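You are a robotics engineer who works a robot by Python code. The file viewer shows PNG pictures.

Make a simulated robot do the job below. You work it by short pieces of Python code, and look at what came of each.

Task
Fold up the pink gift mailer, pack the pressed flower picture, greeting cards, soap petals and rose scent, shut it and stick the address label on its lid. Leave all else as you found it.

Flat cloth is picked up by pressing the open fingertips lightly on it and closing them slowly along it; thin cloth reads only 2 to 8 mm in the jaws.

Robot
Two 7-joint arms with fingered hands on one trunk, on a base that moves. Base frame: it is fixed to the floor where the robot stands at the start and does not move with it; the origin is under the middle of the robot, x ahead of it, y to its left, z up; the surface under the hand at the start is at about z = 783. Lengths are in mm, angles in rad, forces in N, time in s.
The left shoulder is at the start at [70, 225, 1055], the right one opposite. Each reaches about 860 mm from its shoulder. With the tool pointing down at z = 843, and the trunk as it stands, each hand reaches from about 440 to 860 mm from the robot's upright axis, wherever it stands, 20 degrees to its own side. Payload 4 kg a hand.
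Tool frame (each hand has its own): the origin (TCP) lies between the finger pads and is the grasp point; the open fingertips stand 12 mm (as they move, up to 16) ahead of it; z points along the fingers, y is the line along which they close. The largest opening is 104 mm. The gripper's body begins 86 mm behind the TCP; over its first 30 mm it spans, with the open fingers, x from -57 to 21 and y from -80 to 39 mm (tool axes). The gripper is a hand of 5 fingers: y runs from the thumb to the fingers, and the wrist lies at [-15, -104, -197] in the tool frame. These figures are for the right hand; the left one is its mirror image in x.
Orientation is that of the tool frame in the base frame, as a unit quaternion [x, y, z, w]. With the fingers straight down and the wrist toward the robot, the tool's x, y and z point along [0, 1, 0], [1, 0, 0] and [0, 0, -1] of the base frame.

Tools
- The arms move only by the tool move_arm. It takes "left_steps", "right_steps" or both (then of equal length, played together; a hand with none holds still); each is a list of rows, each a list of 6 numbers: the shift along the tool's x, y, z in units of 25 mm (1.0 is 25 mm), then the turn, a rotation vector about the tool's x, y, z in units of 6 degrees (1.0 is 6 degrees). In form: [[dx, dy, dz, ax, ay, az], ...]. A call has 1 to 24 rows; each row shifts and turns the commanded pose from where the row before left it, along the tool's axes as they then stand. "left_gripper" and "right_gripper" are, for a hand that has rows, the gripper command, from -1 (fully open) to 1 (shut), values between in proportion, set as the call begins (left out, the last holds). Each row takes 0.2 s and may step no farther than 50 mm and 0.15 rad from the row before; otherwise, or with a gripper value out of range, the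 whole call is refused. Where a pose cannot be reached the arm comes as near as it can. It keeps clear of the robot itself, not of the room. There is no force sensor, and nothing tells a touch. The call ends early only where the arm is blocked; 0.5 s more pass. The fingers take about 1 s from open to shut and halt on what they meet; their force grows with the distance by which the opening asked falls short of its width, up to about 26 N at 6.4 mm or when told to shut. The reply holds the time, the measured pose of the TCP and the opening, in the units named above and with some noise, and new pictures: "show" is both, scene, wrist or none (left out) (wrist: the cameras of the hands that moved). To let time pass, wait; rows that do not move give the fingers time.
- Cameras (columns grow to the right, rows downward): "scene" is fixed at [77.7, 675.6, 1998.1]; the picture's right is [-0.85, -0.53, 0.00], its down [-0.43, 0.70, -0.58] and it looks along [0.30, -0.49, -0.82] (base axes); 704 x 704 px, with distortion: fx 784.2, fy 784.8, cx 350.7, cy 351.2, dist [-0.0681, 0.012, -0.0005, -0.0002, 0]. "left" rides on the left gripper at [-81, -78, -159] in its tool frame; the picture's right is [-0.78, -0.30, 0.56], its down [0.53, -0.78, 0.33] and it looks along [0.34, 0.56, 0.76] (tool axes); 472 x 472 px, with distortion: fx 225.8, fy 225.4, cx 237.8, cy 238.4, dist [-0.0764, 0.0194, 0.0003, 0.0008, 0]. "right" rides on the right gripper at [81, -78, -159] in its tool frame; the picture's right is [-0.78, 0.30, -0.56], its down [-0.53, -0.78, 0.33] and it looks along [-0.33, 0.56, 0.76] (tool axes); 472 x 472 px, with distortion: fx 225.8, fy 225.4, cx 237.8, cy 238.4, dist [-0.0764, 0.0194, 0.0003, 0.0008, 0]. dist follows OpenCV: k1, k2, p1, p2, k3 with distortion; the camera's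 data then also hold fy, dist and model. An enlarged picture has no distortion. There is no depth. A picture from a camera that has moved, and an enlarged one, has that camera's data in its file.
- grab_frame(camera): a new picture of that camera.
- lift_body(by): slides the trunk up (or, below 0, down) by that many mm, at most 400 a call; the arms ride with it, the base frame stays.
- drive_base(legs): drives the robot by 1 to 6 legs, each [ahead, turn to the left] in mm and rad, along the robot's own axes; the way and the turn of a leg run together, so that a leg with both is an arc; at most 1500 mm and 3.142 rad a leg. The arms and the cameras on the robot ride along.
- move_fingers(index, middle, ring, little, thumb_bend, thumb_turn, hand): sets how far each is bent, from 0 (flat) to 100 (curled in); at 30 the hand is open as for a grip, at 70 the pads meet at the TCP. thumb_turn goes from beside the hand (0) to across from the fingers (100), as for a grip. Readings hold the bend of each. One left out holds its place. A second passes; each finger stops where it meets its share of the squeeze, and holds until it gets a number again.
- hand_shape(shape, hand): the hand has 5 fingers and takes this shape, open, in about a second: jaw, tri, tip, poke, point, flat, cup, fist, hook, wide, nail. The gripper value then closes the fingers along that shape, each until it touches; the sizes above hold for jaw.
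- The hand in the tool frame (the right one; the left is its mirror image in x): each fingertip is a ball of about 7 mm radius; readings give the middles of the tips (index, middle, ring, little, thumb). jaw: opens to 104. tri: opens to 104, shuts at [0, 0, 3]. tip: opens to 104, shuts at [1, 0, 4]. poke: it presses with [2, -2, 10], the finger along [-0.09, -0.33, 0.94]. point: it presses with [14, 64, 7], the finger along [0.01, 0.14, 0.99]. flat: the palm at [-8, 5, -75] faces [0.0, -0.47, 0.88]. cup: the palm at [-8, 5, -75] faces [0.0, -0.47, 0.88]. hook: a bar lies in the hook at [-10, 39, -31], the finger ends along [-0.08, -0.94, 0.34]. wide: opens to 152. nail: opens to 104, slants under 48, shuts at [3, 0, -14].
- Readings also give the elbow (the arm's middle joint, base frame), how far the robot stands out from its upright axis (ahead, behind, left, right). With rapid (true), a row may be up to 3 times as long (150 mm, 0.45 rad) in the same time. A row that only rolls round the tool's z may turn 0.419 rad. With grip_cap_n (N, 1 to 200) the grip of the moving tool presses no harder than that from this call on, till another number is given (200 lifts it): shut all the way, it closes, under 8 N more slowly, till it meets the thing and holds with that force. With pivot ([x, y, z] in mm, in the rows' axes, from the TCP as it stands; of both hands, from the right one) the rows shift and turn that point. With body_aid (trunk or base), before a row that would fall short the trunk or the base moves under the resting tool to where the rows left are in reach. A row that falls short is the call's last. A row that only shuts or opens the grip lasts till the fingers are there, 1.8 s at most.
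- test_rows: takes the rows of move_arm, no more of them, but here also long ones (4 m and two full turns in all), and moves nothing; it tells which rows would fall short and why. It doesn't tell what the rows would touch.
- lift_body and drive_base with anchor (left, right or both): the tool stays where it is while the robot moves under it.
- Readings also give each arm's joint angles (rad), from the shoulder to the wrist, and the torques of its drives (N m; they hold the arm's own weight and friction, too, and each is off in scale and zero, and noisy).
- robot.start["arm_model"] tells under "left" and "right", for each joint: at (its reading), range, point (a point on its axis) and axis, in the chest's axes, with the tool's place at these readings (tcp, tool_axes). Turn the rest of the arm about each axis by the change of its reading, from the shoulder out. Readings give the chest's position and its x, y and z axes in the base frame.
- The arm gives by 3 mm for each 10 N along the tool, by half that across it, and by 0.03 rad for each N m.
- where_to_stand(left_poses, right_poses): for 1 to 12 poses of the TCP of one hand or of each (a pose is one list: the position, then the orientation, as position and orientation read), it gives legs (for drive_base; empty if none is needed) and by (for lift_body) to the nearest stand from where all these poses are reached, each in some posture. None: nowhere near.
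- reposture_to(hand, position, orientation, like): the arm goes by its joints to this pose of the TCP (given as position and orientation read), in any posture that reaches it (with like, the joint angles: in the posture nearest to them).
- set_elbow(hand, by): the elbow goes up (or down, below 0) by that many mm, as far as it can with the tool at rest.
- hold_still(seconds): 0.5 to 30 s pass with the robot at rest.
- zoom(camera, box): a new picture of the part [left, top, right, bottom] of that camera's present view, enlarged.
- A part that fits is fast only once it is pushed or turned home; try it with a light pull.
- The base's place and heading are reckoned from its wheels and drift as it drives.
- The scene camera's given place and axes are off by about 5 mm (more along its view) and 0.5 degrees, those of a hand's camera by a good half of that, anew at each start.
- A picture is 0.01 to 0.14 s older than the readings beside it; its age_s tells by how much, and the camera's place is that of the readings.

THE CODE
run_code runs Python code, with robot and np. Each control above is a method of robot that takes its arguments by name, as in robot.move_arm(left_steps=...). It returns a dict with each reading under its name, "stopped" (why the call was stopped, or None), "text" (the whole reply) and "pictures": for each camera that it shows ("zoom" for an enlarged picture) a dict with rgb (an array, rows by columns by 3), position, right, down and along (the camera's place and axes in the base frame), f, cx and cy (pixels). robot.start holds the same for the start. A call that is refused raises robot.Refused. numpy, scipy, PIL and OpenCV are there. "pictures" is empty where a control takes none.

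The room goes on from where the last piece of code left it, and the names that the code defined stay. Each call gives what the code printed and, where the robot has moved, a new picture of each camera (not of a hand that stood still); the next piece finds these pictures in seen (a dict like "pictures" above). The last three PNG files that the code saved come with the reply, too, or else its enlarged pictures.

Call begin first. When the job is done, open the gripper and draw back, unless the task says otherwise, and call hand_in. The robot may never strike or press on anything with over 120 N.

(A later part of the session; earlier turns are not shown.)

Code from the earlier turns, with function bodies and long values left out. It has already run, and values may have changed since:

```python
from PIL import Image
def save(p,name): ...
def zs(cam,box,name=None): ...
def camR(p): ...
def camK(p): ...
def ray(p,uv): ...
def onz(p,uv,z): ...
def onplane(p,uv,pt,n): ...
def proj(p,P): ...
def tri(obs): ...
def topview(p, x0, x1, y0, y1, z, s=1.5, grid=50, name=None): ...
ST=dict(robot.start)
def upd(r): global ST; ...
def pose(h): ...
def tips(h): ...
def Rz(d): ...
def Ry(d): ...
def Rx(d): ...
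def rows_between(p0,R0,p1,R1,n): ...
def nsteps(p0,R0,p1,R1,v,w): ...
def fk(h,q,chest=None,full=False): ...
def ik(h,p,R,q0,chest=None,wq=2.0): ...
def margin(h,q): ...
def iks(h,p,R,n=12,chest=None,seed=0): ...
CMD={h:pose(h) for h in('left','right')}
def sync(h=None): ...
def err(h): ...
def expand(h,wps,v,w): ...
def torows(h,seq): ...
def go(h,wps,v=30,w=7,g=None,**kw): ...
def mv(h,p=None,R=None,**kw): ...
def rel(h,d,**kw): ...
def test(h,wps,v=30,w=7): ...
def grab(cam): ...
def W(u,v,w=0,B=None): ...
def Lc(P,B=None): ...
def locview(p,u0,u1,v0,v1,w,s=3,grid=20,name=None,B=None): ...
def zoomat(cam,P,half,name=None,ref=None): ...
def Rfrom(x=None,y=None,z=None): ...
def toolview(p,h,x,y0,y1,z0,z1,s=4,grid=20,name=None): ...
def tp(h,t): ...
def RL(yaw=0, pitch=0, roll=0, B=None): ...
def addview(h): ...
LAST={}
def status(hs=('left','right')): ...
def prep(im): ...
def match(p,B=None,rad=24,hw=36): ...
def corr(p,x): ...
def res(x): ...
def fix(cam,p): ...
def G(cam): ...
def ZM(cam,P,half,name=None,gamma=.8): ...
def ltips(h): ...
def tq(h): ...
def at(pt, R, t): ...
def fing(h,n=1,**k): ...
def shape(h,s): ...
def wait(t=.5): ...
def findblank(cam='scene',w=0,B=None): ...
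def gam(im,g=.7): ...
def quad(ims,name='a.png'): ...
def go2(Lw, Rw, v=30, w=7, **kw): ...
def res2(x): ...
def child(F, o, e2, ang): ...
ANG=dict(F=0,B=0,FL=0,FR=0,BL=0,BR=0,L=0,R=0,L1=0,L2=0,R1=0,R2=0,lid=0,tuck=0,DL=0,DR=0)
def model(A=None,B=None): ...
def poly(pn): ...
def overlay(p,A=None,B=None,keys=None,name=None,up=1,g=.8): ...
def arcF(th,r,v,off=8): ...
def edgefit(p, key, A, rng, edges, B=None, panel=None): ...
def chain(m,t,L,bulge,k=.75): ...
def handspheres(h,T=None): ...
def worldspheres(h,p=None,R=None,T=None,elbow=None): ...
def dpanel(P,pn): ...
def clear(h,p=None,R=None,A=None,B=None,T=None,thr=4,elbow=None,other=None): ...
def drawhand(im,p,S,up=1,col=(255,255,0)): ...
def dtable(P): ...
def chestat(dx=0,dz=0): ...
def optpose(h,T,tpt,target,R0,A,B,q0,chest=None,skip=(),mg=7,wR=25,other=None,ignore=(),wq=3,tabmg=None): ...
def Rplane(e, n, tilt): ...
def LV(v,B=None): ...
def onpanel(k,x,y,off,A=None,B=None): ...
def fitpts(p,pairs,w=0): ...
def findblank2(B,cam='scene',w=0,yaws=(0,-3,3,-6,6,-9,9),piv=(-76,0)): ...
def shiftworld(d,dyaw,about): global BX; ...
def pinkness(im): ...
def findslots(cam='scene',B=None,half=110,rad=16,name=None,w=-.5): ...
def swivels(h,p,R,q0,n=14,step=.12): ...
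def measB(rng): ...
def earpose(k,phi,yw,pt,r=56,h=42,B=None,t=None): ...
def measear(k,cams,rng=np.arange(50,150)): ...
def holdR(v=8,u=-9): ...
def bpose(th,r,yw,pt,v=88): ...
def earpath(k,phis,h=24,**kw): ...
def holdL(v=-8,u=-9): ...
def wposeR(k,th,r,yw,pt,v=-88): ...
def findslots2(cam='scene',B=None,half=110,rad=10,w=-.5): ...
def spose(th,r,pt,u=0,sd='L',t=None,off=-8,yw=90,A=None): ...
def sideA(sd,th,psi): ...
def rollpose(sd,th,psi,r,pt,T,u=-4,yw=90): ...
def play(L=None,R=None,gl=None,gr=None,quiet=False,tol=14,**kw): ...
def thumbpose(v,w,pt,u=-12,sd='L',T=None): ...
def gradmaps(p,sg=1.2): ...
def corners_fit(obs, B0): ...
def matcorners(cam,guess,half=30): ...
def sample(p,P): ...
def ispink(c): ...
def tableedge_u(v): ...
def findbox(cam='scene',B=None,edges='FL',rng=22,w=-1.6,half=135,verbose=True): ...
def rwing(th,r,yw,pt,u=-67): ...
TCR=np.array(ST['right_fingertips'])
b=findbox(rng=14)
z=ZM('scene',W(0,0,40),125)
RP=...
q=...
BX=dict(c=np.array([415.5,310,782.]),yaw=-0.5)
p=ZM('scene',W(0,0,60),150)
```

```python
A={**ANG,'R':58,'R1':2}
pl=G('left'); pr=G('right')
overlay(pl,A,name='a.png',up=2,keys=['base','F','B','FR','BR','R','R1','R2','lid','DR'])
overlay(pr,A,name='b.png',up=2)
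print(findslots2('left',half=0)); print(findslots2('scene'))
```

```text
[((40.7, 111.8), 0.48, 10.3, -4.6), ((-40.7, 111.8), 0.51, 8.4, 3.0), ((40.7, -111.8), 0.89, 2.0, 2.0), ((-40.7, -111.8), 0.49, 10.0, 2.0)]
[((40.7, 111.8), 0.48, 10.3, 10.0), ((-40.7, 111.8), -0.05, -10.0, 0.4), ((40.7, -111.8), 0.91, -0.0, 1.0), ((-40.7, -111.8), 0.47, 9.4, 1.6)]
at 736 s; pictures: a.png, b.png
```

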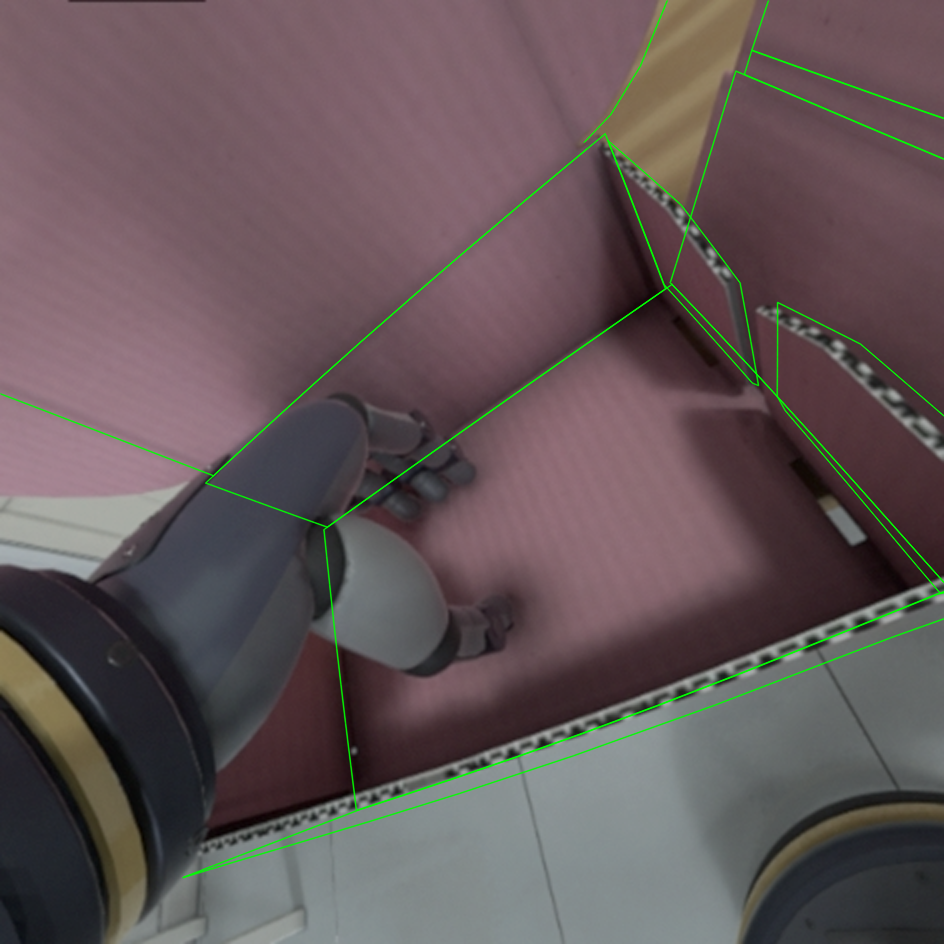

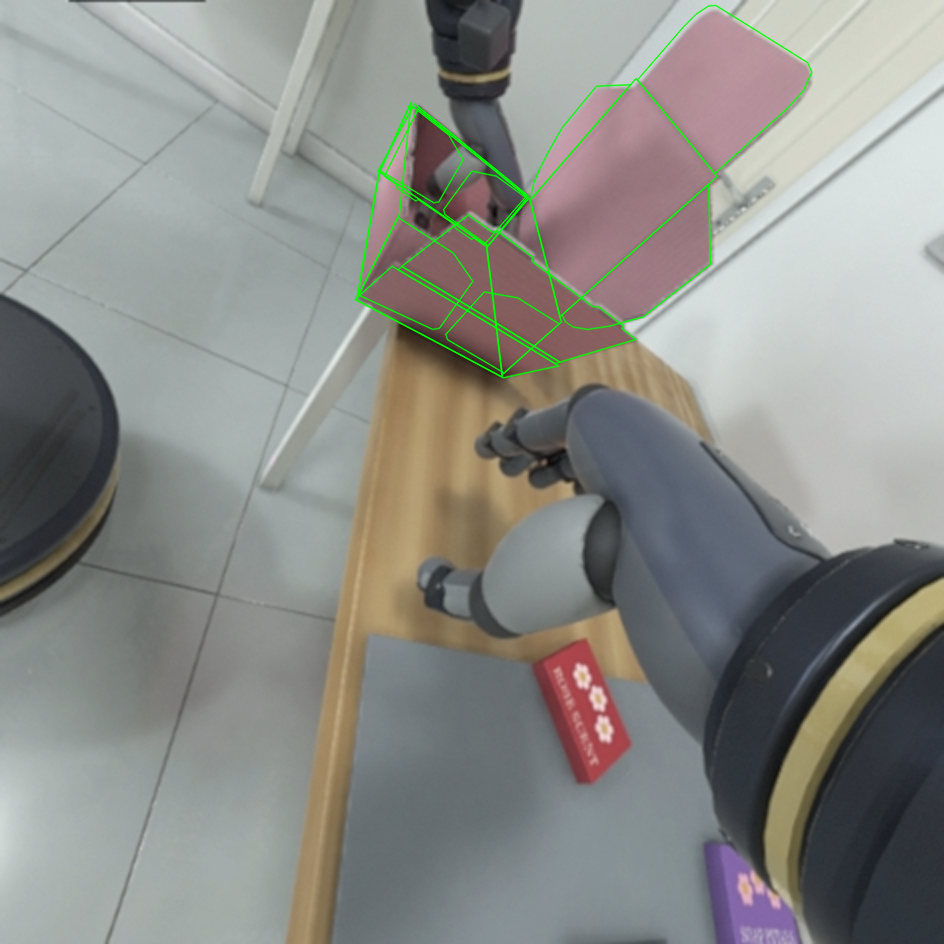

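```python
BX=dict(c=W(.8,1.3,0),yaw=-0.5)
print(ltips('left').round(1))
RP=[(46,8,50,34,80),(58,10,50,34,84),(75,16,52,34,88),(90,25,54,34,90),(90,50,54,33,90),(90,70,53,31,90),(90,90,52,28,90)]
path=[rollpose('R',a,b,c,d,TCR,yw=e) for a,b,c,d,e in RP]
tail=[thumbpose(126,55,20,sd='R',T=TCR),thumbpose(126,55,10,sd='R',T=TCR),thumbpose(126,53,0,sd='R',T=TCR),thumbpose(126,48,-3,sd='R',T=TCR)]
oth=worldspheres('left',elbow=np.array(ST['left_elbow']))
q=np.array(ST['right_joint angles'])
for (p,R),rp in zip(path+tail,RP+[(90,110),(90,130),(90,150),(90,160)]):
    A={**ANG,**sideA('R',rp[0],rp[1])}
    q,e=ik('right',p,R,q)
    print(rp,Lc(p).round(0),q.round(2),round(e,1),clear('right',p,R,A,T=TCR,other=oth,thr=6))
    print('    left:',clear('left',A=A,thr=12,elbow=np.array(ST['left_elbow'])))
```

```text
[[ 43.4   3.7   9.8]
 [ 42.7  21.6   8.7]
 [ 39.4  38.1  13.4]
 [ 46.3  53.9  29.5]
 [-27.5  10.6  11.8]]
(46, 8, 50, 34, 80) [ -15. -263.   66.] [ 1.45  0.96 -2.    1.48 -0.02  0.86  1.15] 0.0 {'middle2-R2': -7.5, 'middleT-R2': -7.0, 'ring2-R2': -0.8, 'ringT-R2': -0.3, 'indexT-R2': 0.5, 'index2-R2': 4.6}
    left: {'middleT-base': 1.7, 'indexT-base': 2.8, 'middleT-table': 3.3, 'indexT-table': 4.4, 'thumbT-base': 4.8, 'ringT-base': 6.4, 'thumbT-table': 6.4, 'ringT-table': 8.0}
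(58, 10, 50, 34, 84) [ -12. -240.   84.] [ 1.5   0.9  -2.01  1.47 -0.04  0.89  1.19] 0.0 {'middle2-R2': -3.3, 'middleT-R2': -2.8, 'indexT-R2': 1.1, 'ringT-R2': 3.0, 'ring2-R2': 3.7}
    left: {'middleT-base': 1.7, 'indexT-base': 2.8, 'middleT-table': 3.3, 'indexT-table': 4.4, 'thumbT-base': 4.8, 'ringT-base': 6.4, 'thumbT-table': 6.4, 'ringT-table': 8.0}
(75, 16, 52, 34, 88) [  -8. -198.  103.] [ 1.54  0.81 -2.01  1.48 -0.04  0.88  1.24] 0.0 {'middleT-R2': 0.5, 'indexT-R2': 1.8, 'ringT-R2': 3.2, 'middle2-R2': 4.0}
    left: {'middleT-base': 1.7, 'indexT-base': 2.8, 'middleT-table': 3.3, 'indexT-table': 4.4, 'thumbT-base': 4.8, 'ringT-base': 6.4, 'thumbT-table': 6.4, 'ringT-table': 8.0}
(90, 25, 54, 34, 90) [  -6. -153.  106.] [ 1.54  0.72 -1.99  1.48 -0.04  0.83  1.26] 0.0 {'middleT-R2': 0.2, 'indexT-R2': 1.9, 'ringT-R2': 3.8}
    left: {'middleT-base': 1.7, 'indexT-base': 2.8, 'middleT-table': 3.3, 'indexT-table': 4.4, 'thumbT-base': 4.8, 'ringT-base': 6.4, 'thumbT-table': 6.4, 'ringT-table': 8.0, 'cam-R2': 9.5}
(90, 50, 54, 33, 90) [  -6. -132.   95.] [ 1.52  0.67 -2.    1.48 -0.04  0.77  1.27] 0.0 {'middleT-R2': 0.2, 'indexT-R2': 1.4, 'ringT-R2': 4.6}
    left: {'middleT-base': 1.7, 'indexT-base': 2.8, 'middleT-table': 3.3, 'indexT-table': 4.4, 'thumbT-base': 4.8, 'ringT-base': 6.4, 'thumbT-table': 6.4, 'ringT-table': 8.0}
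(90, 70, 53, 31, 90) [  -6. -121.   81.] [ 1.52  0.64 -2.01  1.48 -0.05  0.73  1.28] 0.0 {'middleT-R2': 0.2, 'indexT-R2': 0.9, 'thumbT-R': 4.5, 'ringT-R2': 4.7}
    left: {'middleT-base': 1.7, 'indexT-base': 2.8, 'middleT-table': 3.3, 'indexT-table': 4.4, 'thumbT-base': 4.8, 'ringT-base': 6.4, 'thumbT-table': 6.4, 'ringT-table': 8.0}
(90, 90, 52, 28, 90) [  -6. -117.   65.] [ 1.53  0.6  -2.05  1.47 -0.08  0.69  1.3 ] 0.0 {'middleT-R2': 0.2, 'indexT-R2': 0.3, 'thumbT-R': 0.6, 'thumbT-FR': 3.9, 'ringT-R2': 4.4}
    left: {'middleT-base': 1.7, 'indexT-base': 2.8, 'middleT-table': 3.3, 'indexT-table': 4.4, 'thumbT-base': 4.8, 'ringT-base': 6.4, 'thumbT-table': 6.4, 'ringT-table': 8.0}
(90, 110) [  -6. -114.   63.] [ 1.65  0.54 -2.16  1.51 -0.13  0.62  1.41] 0.0 {'thumbT-R': -0.6, 'thumbT-FR': 2.7}
    left: {'middleT-base': 1.7, 'indexT-base': 2.8, 'middleT-table': 3.3, 'indexT-table': 4.4, 'thumbT-base': 4.8, 'ringT-base': 6.4, 'thumbT-table': 6.4, 'ringT-table': 8.0}
(90, 130) [  -6. -113.   61.] [ 1.79  0.42 -2.31  1.53 -0.18  0.55  1.56] 0.0 {'thumbT-R': -0.6, 'thumbT-FR': 2.7}
    left: {'middleT-base': 1.7, 'indexT-base': 2.8, 'middleT-table': 3.3, 'indexT-table': 4.4, 'thumbT-base': 4.8, 'ringT-base': 6.4, 'thumbT-table': 6.4, 'ringT-table': 8.0}
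(90, 150) [  -6. -112.   57.] [ 1.9   0.27 -2.44  1.53 -0.2   0.52  1.7 ] 0.0 {'thumbT-R': -0.6, 'thumbT-FR': 2.7}
    left: {'middleT-base': 1.7, 'indexT-base': 2.8, 'middleT-table': 3.3, 'indexT-table': 4.4, 'thumbT-base': 4.8, 'ringT-base': 6.4, 'thumbT-table': 6.4, 'ringT-table': 8.0}
(90, 160) [  -6. -112.   51.] [ 1.92  0.22 -2.48  1.53 -0.21  0.51  1.74] 0.0 {'thumbT-R': -0.6, 'thumbT-FR': 2.7}
    left: {'middleT-base': 1.7, 'indexT-base': 2.8, 'middleT-table': 3.3, 'indexT-table': 4.4, 'thumbT-base': 4.8, 'ringT-base': 6.4, 'thumbT-table': 6.4, 'ringT-table': 8.0}
at 736 s; pictures: none, as the robot has not moved
```

```python
p0,R0=CMD['left']
Rn=Rz(BX['yaw'])@Ry(-3.5)@Rz(-BX['yaw'])@R0
piv=p0+R0@np.array([0,47,4.])
mv('left',piv-Rn@np.array([0,47,4.])+[0,0,-.5],Rn,v=4,w=2)
print(ltips('left').round(1))
p,R=path[0]
print(clear('right',p+Rz(BX['yaw'])@np.array([0,-30,20]),R,{**ANG,'R':58,'R1':2},T=TCR,thr=20))
print(Lc(pose('right')[0]))
go('right',[(p+Rz(BX['yaw'])@np.array([0,-35,15]),R)],v=14,w=5)
quad([gam(ZM('scene',W(0,-120,60),130)['rgb'],.8),G('right')['rgb'],G('left')['rgb']],'a.png')
```

```text
STOPPED/OFF None
left loc [-5.3  8.6 14.2] err [-3.5  0.3 13.6] [-0.3  0.2 -0.1] open 55.7 q [ 1.52  0.57 -2.04  2.03  0.55 -1.29  1.91] marg 0.49 elb [ 294.  614. 1120.]
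nearest row 0 of 2 12.4
Traceback (most recent call last):
  File "code117", line 4, in <module>
    mv('left',piv-Rn@np.array([0,47,4.])+[0,0,-.5],Rn,v=4,w=2)
    ~~^^^^^^^^^^^^^^^^^^^^^^^^^^^^^^^^^^^^^^^^^^^^^^^^^^^^^^^^
  File "code7", line 77, in mv
    def mv(h,p=None,R=None,**kw): return go(h,[(p,R)],**kw)
                                         ~~^^^^^^^^^^^^^^^^
  File "code7", line 76, in go
    return play(L=s,gl=g,**kw) if h=='left' else play(R=s,gr=g,**kw)
           ~~~~^^^^^^^^^^^^^^^
  File "code96", line 27, in play
    raise RuntimeError('move not completed')
RuntimeError: move not completed
at 737 s; pictures: scene
```

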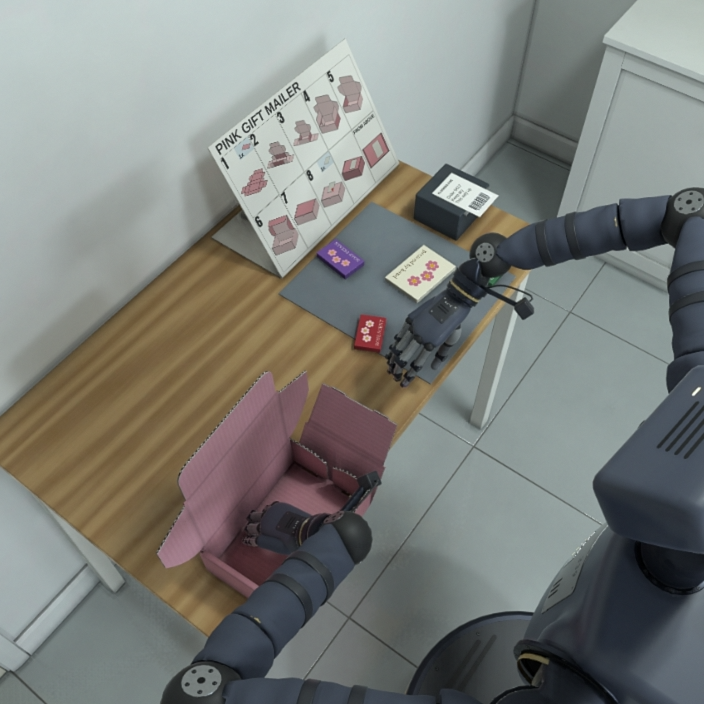

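```python
CMD['left']=LAST['cmd']['left']
print(ltips('left').round(1), ST['left_fingertips'], [ (k,ST[k]) for k in ST if k.startswith('left') and 'bend' in k or 'torq' in k])
go('left',[(p0,R0)],v=4,w=2,tol=20)
print(ltips('left').round(1))
print(ST.keys())
```

```text
[[ 41.9   3.7  13.2]
 [ 41.2  20.6  12.7]
 [ 37.6  38.1  16.4]
 [ 43.8  54.1  32.7]
 [-29.   10.5  11.3]] [[-6.3, 46.9, 3.8], [10.6, 46.7, 4.1], [28.2, 43.9, 0.1], [43.8, 51.5, -15.9], [2.7, -23.8, 1.5]] [('left_bend', [40.0, 40.0, 42.0, 35.0, 53.0, 100.0]), ('left_joint torques', [5.93, 1.11, 1.96, -1.73, 0.42, 0.43, -0.1]), ('right_joint torques', [12.35, -3.52, 6.87, -0.97, 0.74, -0.09, -0.07])]
left loc [-3.2  8.3 12.5] err [-1.6 -0.   8.5] [-0.2 -0.2 -0.4] open 55.9 q [ 1.53  0.58 -2.03  2.    0.63 -1.26  1.86] marg 0.51 elb [ 292.  615. 1121.]
[[ 43.9   3.2   8.8]
 [ 42.6  19.9   8.2]
 [ 40.   37.6  12.4]
 [ 47.1  53.4  28.4]
 [-26.9   9.5  10.4]]
dict_keys(['stopped', 'text', 'time', 'left_position', 'left_orientation', 'left_opening', 'left_shape', 'left_bend', 'left_fingertips', 'left_joint angles', 'left_joint torques', 'left_elbow', 'right_position', 'right_orientation', 'right_opening', 'right_shape', 'right_bend', 'right_fingertips', 'right_joint angles', 'right_joint torques', 'right_elbow', 'trunk travel left (down, up)', 'robot x, y, heading', 'stands out', 'chest position', 'chest axes', 'pictures', 'arm_model', "left joints allow a turn about the tool's z of", "right joints allow a turn about the tool's z of", 'taken', 'right hand out of reach, approached as far as the arm can', 'left hand out of reach, approached as far as the arm can'])
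at 737 s; pictures: scene, left
```

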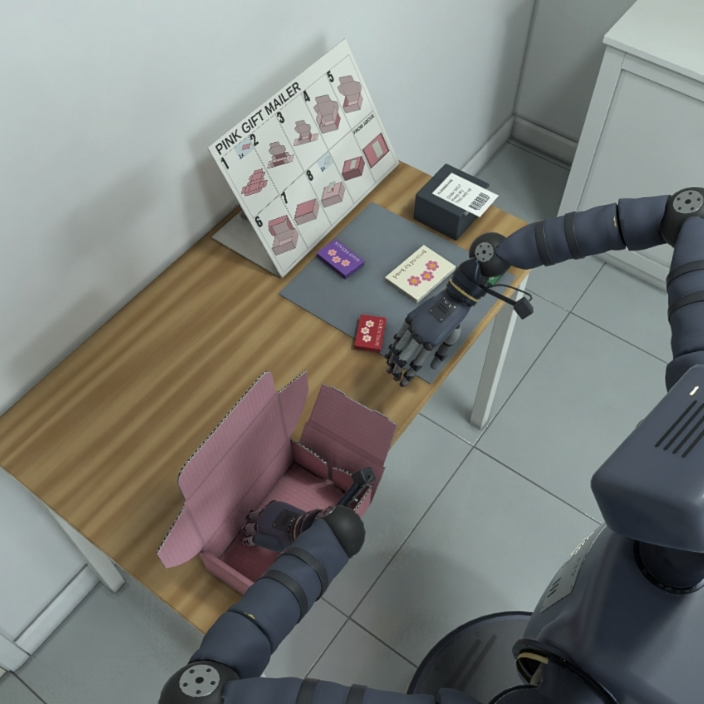

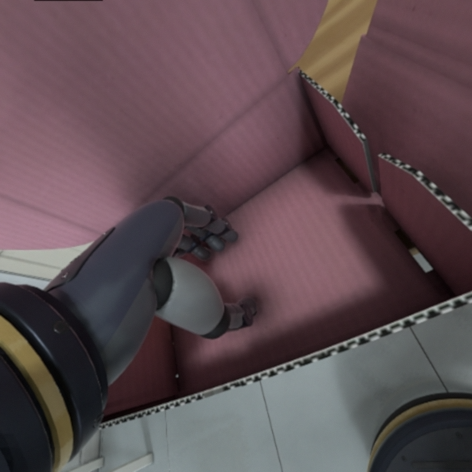

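```python
p0,R0=CMD['left']
Rn=Rz(BX['yaw'])@Ry(1.5)@Rz(-BX['yaw'])@R0
t=np.array([2.7,-24,2.]); go('left',[(p0+R0@t-Rn@t,Rn)],v=4,w=2,tol=20)
print(ltips('left').round(1))
p,R=path[0]
pa=p+Rz(BX['yaw'])@np.array([0,-35,15])
print(clear('right',pa,R,{**ANG,'R':58,'R1':2},T=TCR,thr=30))
go('right',[(pa,R)],v=14,w=5)
quad([gam(ZM('scene',W(0,-120,60),130)['rgb'],.8),G('right')['rgb'],G('left')['rgb']],'a.png')
```

```text
left loc [-3.1  8.3 13.1] err [-1.5 -0.   9.7] [-0.2 -1.2 -0. ] open 56.3 q [ 1.56  0.57 -2.05  2.    0.66 -1.24  1.86] marg 0.51 elb [ 292.  612. 1127.]
[[ 44.    3.4   9.1]
 [ 42.8  20.2  10.2]
 [ 39.9  37.8  12.7]
 [ 47.1  53.7  28.6]
 [-28.1   6.5   9.1]]
{}
right loc [ -18.8 -296.8   82.1] err [-3.7  1.3  1.2] [-0.3 -0.5 -0.1] open 57.8 q [ 1.44  1.03 -1.94  1.46 -0.09  0.94  1.2 ] marg 0.62 elb [ 113. -261. 1111.]
at 740 s; pictures: scene, right, a.png
```

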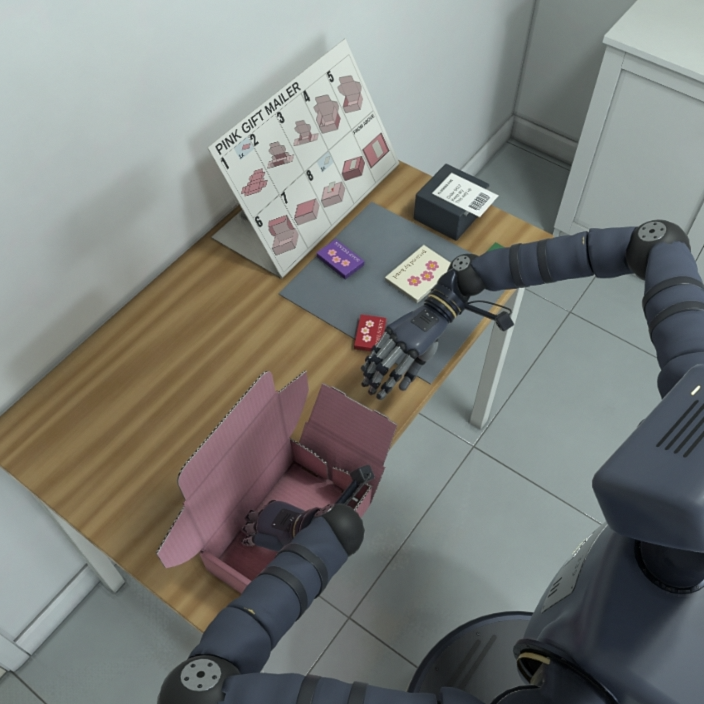

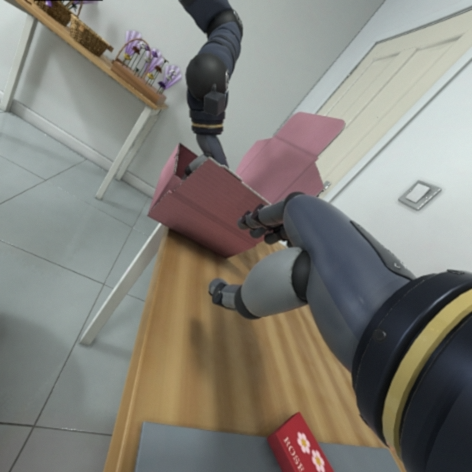

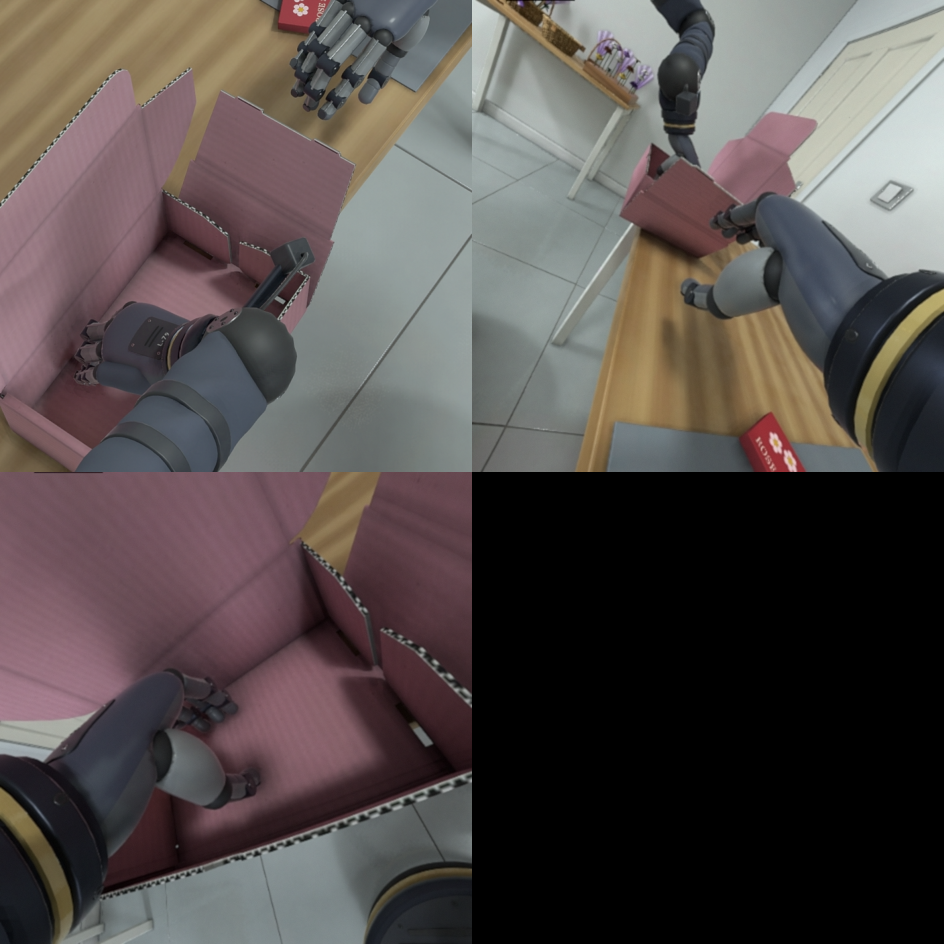

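```python
def look(A=None,P=None,half=130,name='a.png',keys=None):
    s=ZM('scene',W(0,-60,60) if P is None else P,half); l=G('left'); r=G('right')
    if A is None: quad([gam(s['rgb'],.8),gam(l['rgb'],.8),gam(r['rgb'],.8)],name)
    else: quad([gam(s['rgb'],.8),overlay(s,A,keys=keys),overlay(l,A,keys=keys),overlay(r,A,keys=keys)],name)
    return s,l,r
go('right',path[:5],v=7,w=3)
print(ltips('right').round(1)); print(ltips('left').round(1)[[0,1,4]])
_=look({**ANG,**sideA('R',90,50)},keys=['base','R','R1','R2','F','B'])
```

```text
right loc [ -10.7 -131.1   94.7] err [-4.5  1.   0.1] [ 0.4 -0.2 -0. ] open 53.2 q [ 1.46  0.7  -1.91  1.5  -0.13  0.76  1.32] marg 0.66 elb [ 196. -195. 1109.]
[[ -16.4  -83.9  121.3]
 [   0.8  -79.3  122.7]
 [  15.6  -81.4  128. ]
 [  31.3  -94.1  141.5]
 [ -16.6 -140.5   83.9]]
[[ 43.    3.9   8.8]
 [ 41.5  19.6  10.2]
 [-27.3   6.8  10. ]]
at 747 s; pictures: scene, right, a.png
```

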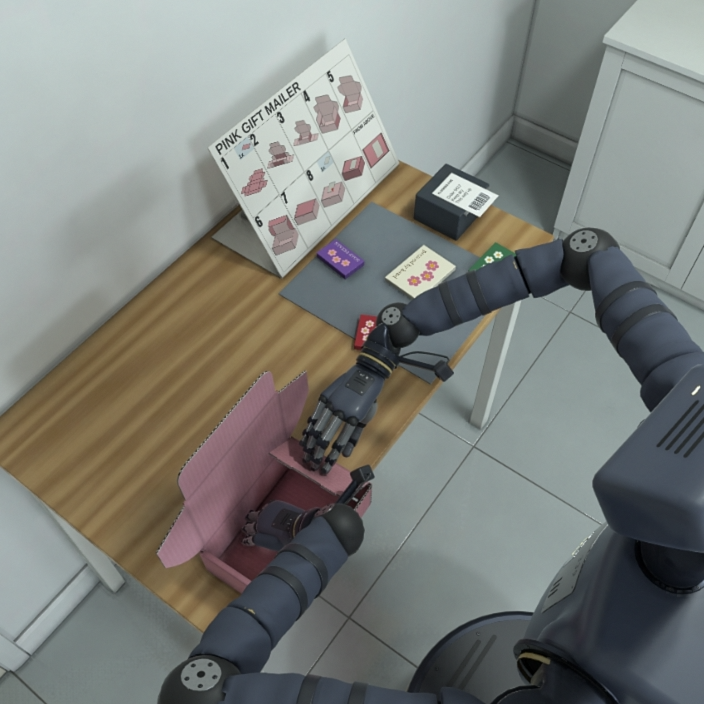

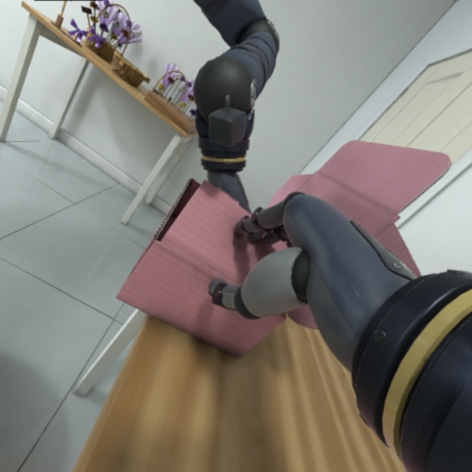

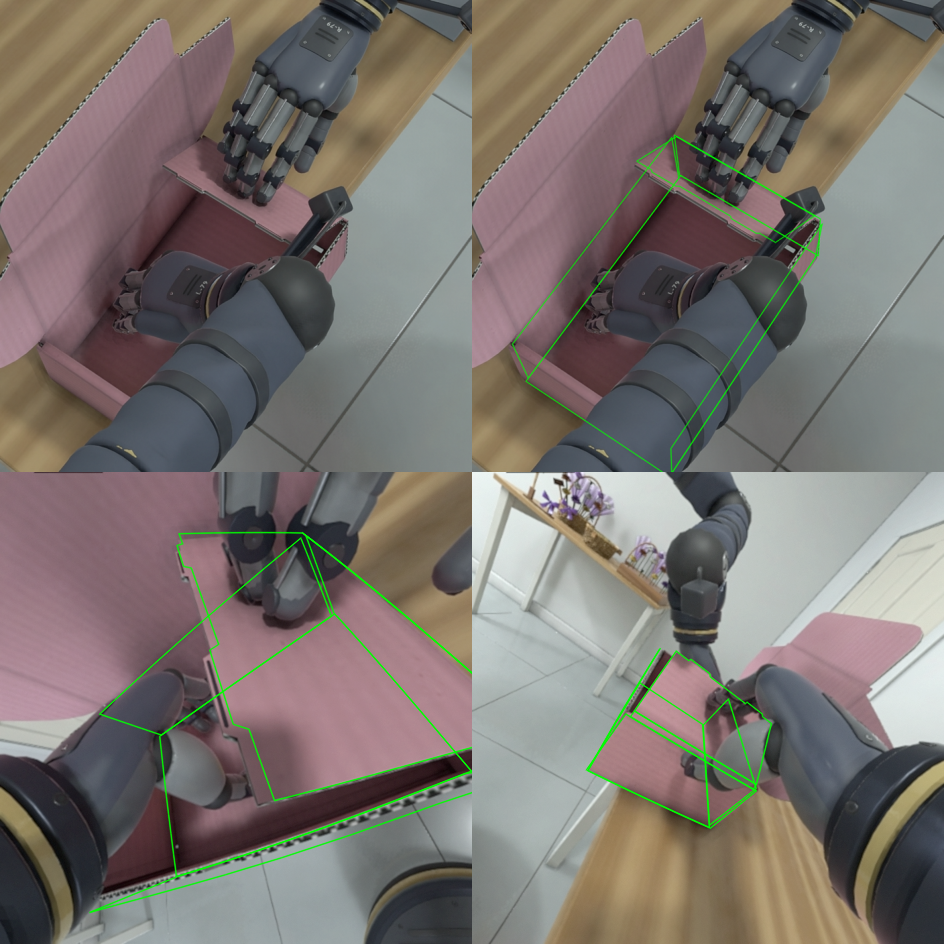

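```python
du=Rz(BX['yaw'])@np.array([3,0,0.])
go('right',[(p+du,R) for p,R in path[5:]+tail[:1]],v=7,w=3)
print(ltips('right').round(1)); print(ltips('left').round(1)[[0,1,4]])
_=look({**ANG,**sideA('R',90,105)},keys=['base','R','R1','R2','F','B'])
```

```text
right loc [  -5.9 -115.5   63.7] err [-2.9 -1.2  0.4] [ 0.2 -0.1  0. ] open 58.7 q [ 1.59  0.56 -2.08  1.5  -0.25  0.63  1.49] marg 0.49 elb [ 226. -158. 1142.]
[[ -12.   -58.2   82.5]
 [   6.6  -54.8   84.2]
 [  20.3  -59.6   84.8]
 [  36.1  -68.8  100.8]
 [ -11.3 -128.4   57.5]]
[[ 43.    3.9   8.9]
 [ 41.5  19.6  10.3]
 [-27.3   6.8  10.1]]
at 749 s; pictures: scene, right, a.png
```

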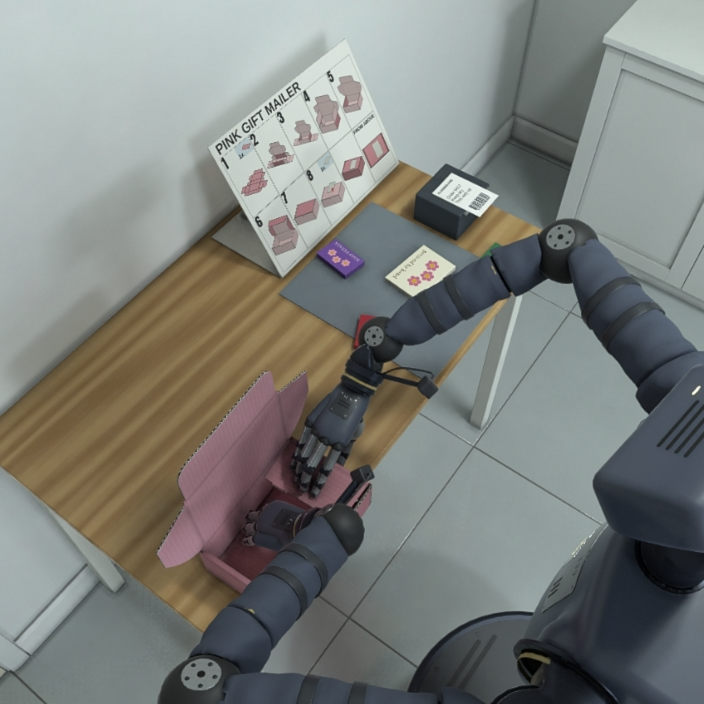

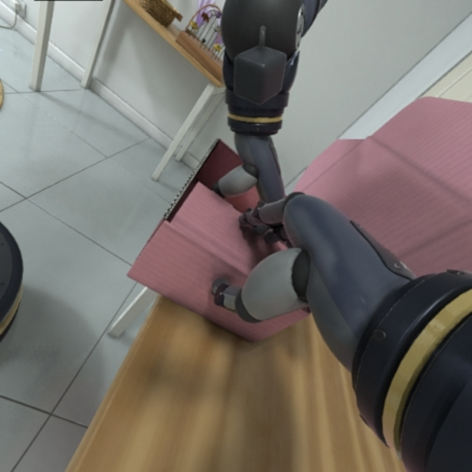

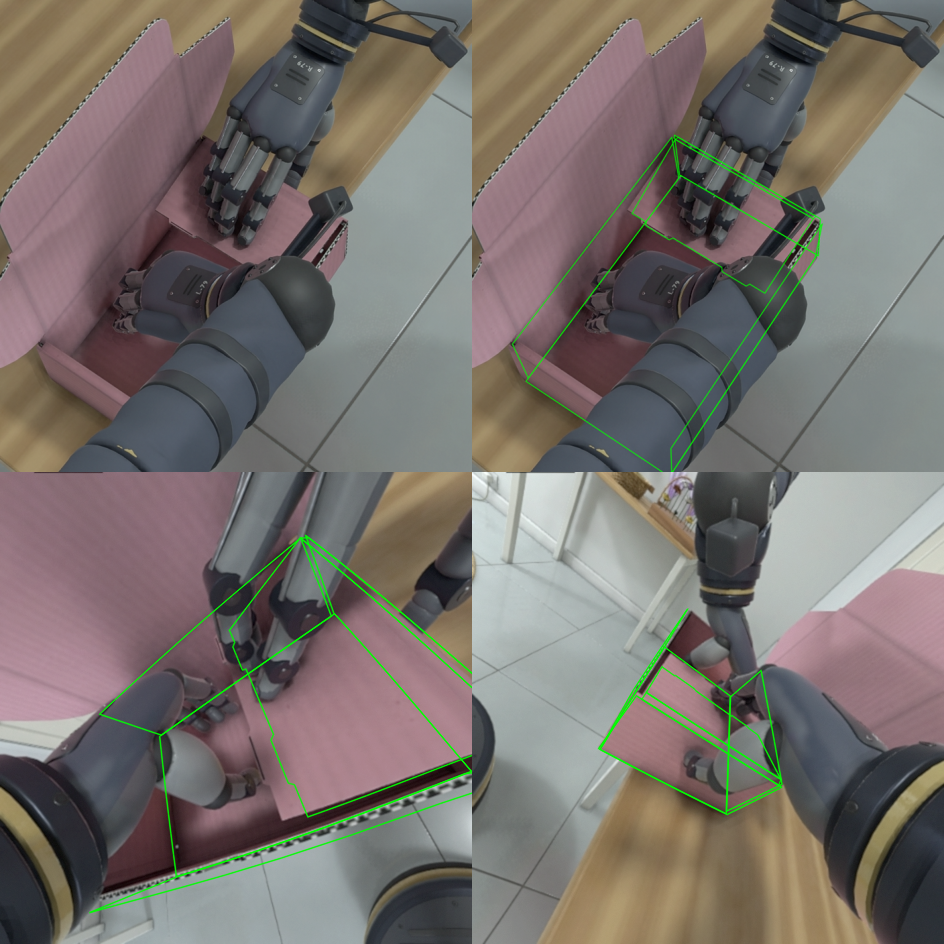

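```python
go('right',[(p+du,R) for p,R in tail[1:]],v=6,w=3)
print(ltips('right').round(1))
fing('right',index=40,middle=40,ring=40,little=40)
p,R=thumbpose(126,38,-3,sd='R',T=TCR); go('right',[(p+du,R)],v=5)
print(ltips('right').round(1), ST['right_bend'])
_=look({**ANG,**sideA('R',90,145)},keys=['base','R','R1','R2','F','B'])
```

```text
right loc [  -5.1 -111.7   52.3] err [-2.1  0.3  1.2] [ 0.  -0.4  0.2] open 50.4 q [ 1.87  0.26 -2.4   1.52 -0.38  0.52  1.85] marg 0.16 elb [ 259.  -70. 1232.]
[[ -11.4  -60.8   45. ]
 [   5.4  -52.7   46. ]
 [  21.   -51.9   49.8]
 [  36.7  -54.1   68.2]
 [  -8.9 -127.1   50.9]]
right loc [  -5.  -112.4   43.7] err [-2.  -0.4  2.6] [ 0.  -0.2  0. ] open 52.7 q [ 1.83  0.27 -2.38  1.51 -0.43  0.52  1.88] marg 0.19 elb [ 258.  -74. 1215.]
[[ -11.7  -59.    35.7]
 [   5.6  -76.7   38.7]
 [  21.9  -65.6   39.6]
 [  36.4  -65.    55.4]
 [  -8.8 -127.8   42.3]] [33.0, 48.0, 40.0, 41.0, 53.0, 100.0]
at 754 s; pictures: scene, right, a.png
```

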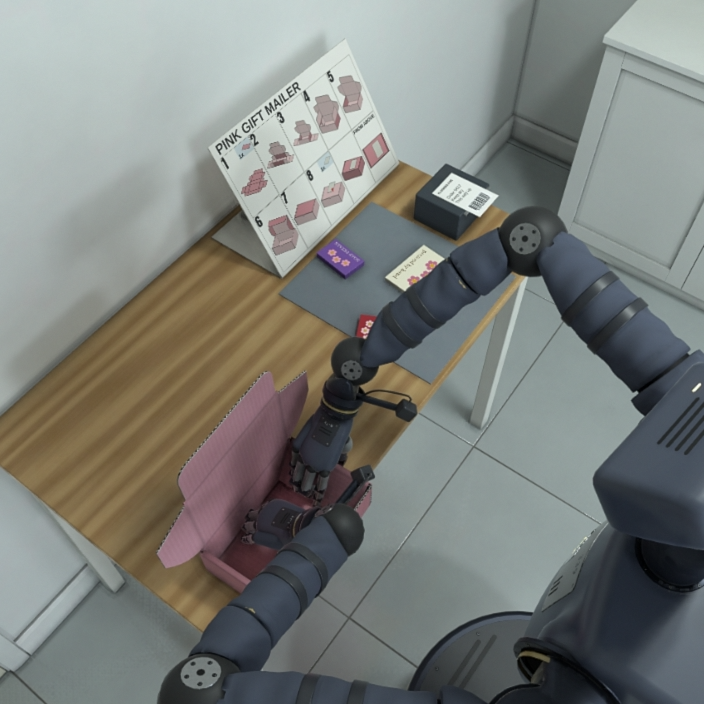

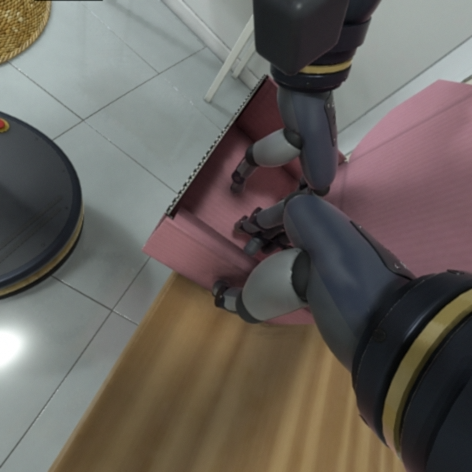

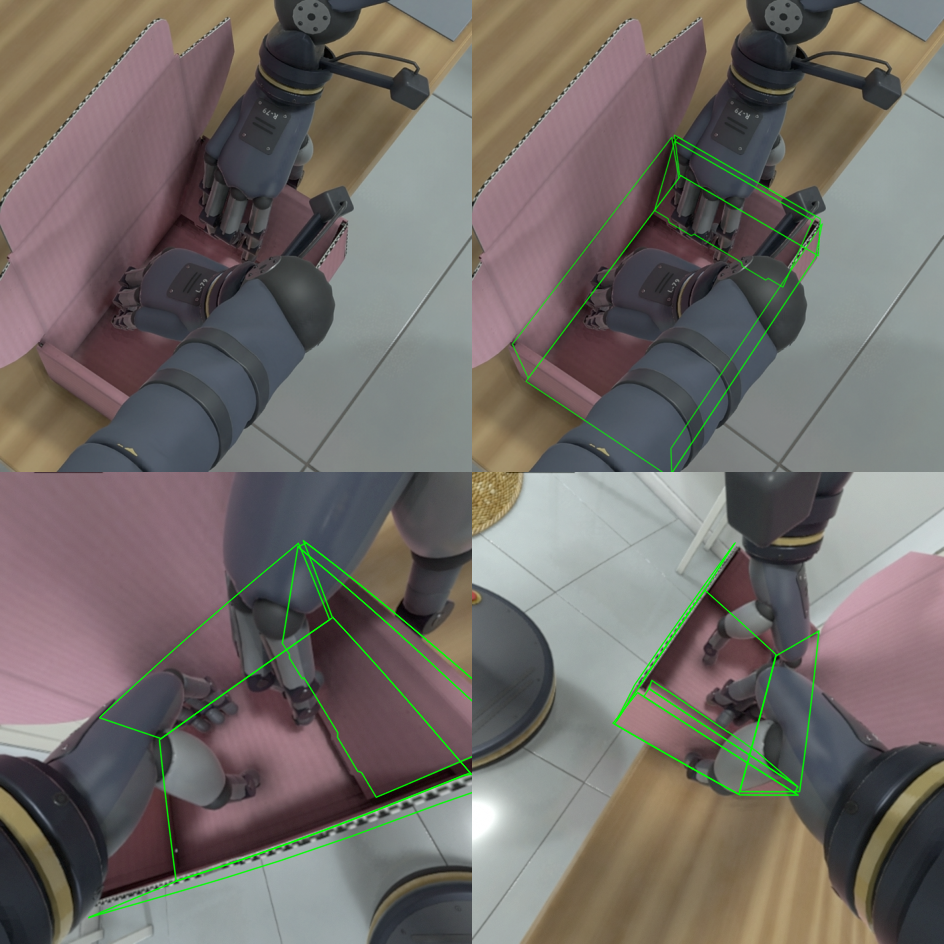

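```python
fing('right',index=50,middle=50,ring=50,little=45); print(ltips('right').round(1), ST['right_bend'])
p,R=thumbpose(126,30,-3,sd='R',T=TCR); go('right',[(p+du,R)],v=5,grip_cap_n=200)
print(ltips('right').round(1), ST['right_bend'])
fing('right',index=60,middle=60,ring=60,little=50)
print(ltips('right').round(1), ST['right_bend'])
_=look({**ANG,**sideA('R',90,170)},keys=['base','R','R1','R2','F','B'])
```

```text
[[ -12.2  -67.5   34.7]
 [   5.3  -79.7   36.4]
 [  21.7  -80.5   39.1]
 [  36.8  -72.3   52.6]
 [  -7.9 -128.8   41.1]] [38.0, 49.0, 50.0, 46.0, 63.0, 100.0]
right loc [  -5.9 -111.3   34.5] err [-2.9  0.7  1.4] [ 0.  -0.3  0.3] open 37.0 q [ 1.82  0.26 -2.38  1.5  -0.43  0.51  1.87] marg 0.18 elb [ 260.  -74. 1212.]
[[ -12.2  -75.1   28.3]
 [   4.8  -81.2   29.6]
 [  21.2  -77.8   31.7]
 [  36.3  -69.6   45.2]
 [  -8.5 -126.1   33.7]] [47.0, 52.0, 50.0, 46.0, 63.0, 100.0]
[[ -10.7  -89.5   27.4]
 [   6.2  -89.    25.8]
 [  23.5  -90.1   31.8]
 [  38.4  -66.3   44. ]
 [  -8.  -127.    31.3]] [59.0, 57.0, 60.0, 43.0, 63.0, 100.0]
at 757 s; pictures: scene, right, a.png
```

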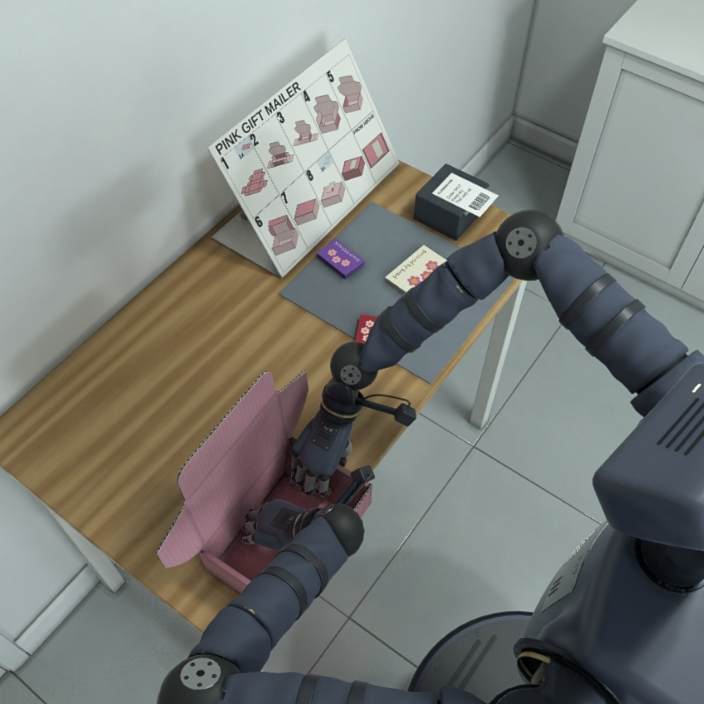

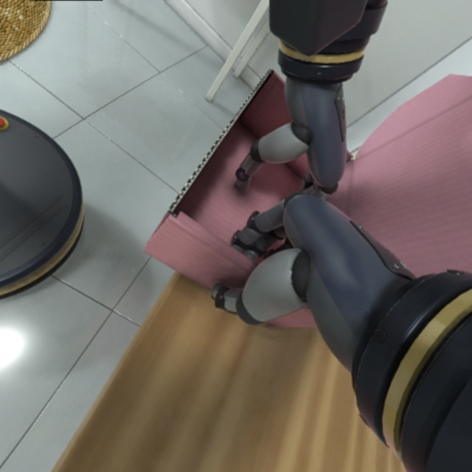

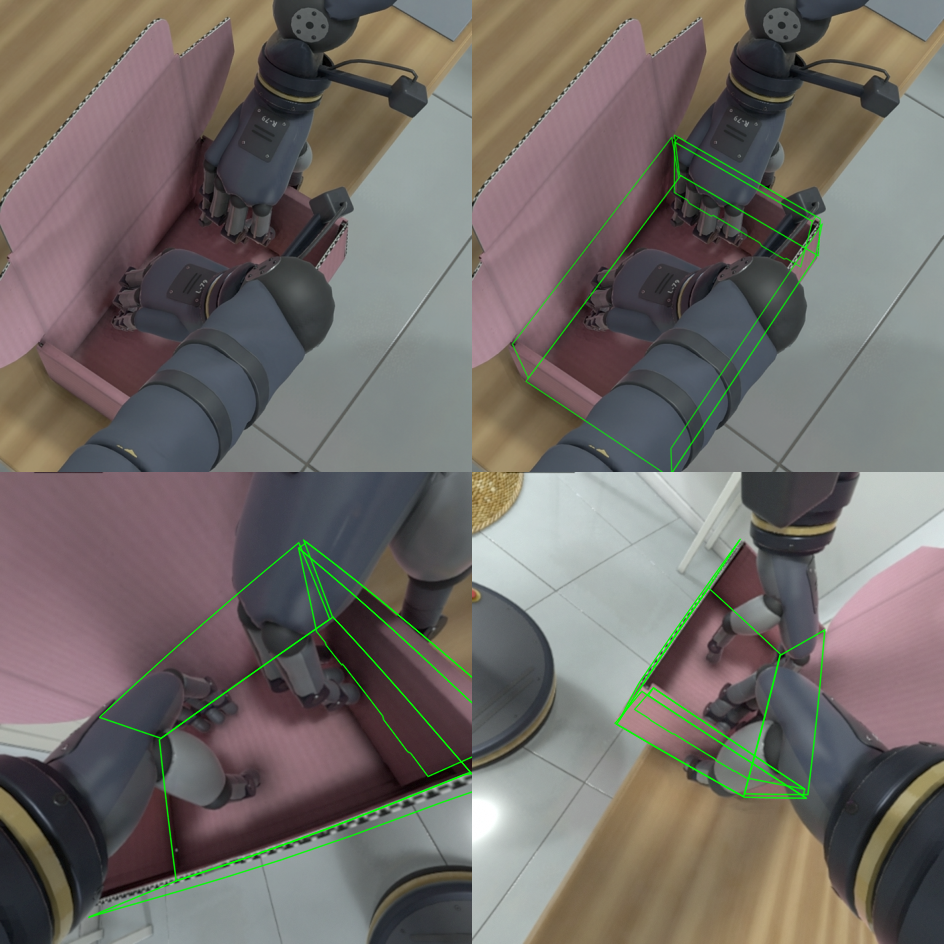

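```python
go('right',[(W(-6+2,-113.5,21),RL(90,0))],v=4,w=2)
print(ltips('right').round(1), ST['right_bend'])
play(R=[CMD['right']]*8,gr=1,grip_cap_n=200)
print(ltips('right').round(1), ST['right_bend'],ST['right_opening'])
_=look({**ANG,**sideA('R',90,180)},keys=['base','R','R1','R2','F','B'])
```

```text
right loc [  -5.7 -109.3   27.6] err [-1.6  4.2  6.6] [-0.  -0.7  0. ] open 23.6 q [ 1.76  0.31 -2.34  1.49 -0.43  0.5   1.82] marg 0.23 elb [ 258.  -84. 1196.]
[[ -13.   -87.4   23.4]
 [   5.9  -87.5   21.6]
 [  21.5  -88.6   28.4]
 [  38.   -65.9   41.1]
 [  -8.6 -126.1   24.7]] [59.0, 58.0, 60.0, 42.0, 60.0, 100.0]
right loc [  -5.8 -111.    26.6] err [-1.8  2.5  5.6] [ 0.2 -0.5  0.2] open 20.6 q [ 1.76  0.32 -2.34  1.49 -0.43  0.51  1.81] marg 0.23 elb [ 256.  -91. 1193.]
[[ -11.4  -93.4   23.6]
 [   6.2  -92.1   23.6]
 [  21.   -94.    27.8]
 [  36.6  -95.2   39.9]
 [  -8.2 -125.6   24.1]] [62.0, 61.0, 62.0, 66.0, 63.0, 100.0] 20.6
at 761 s; pictures: scene, right, a.png
```

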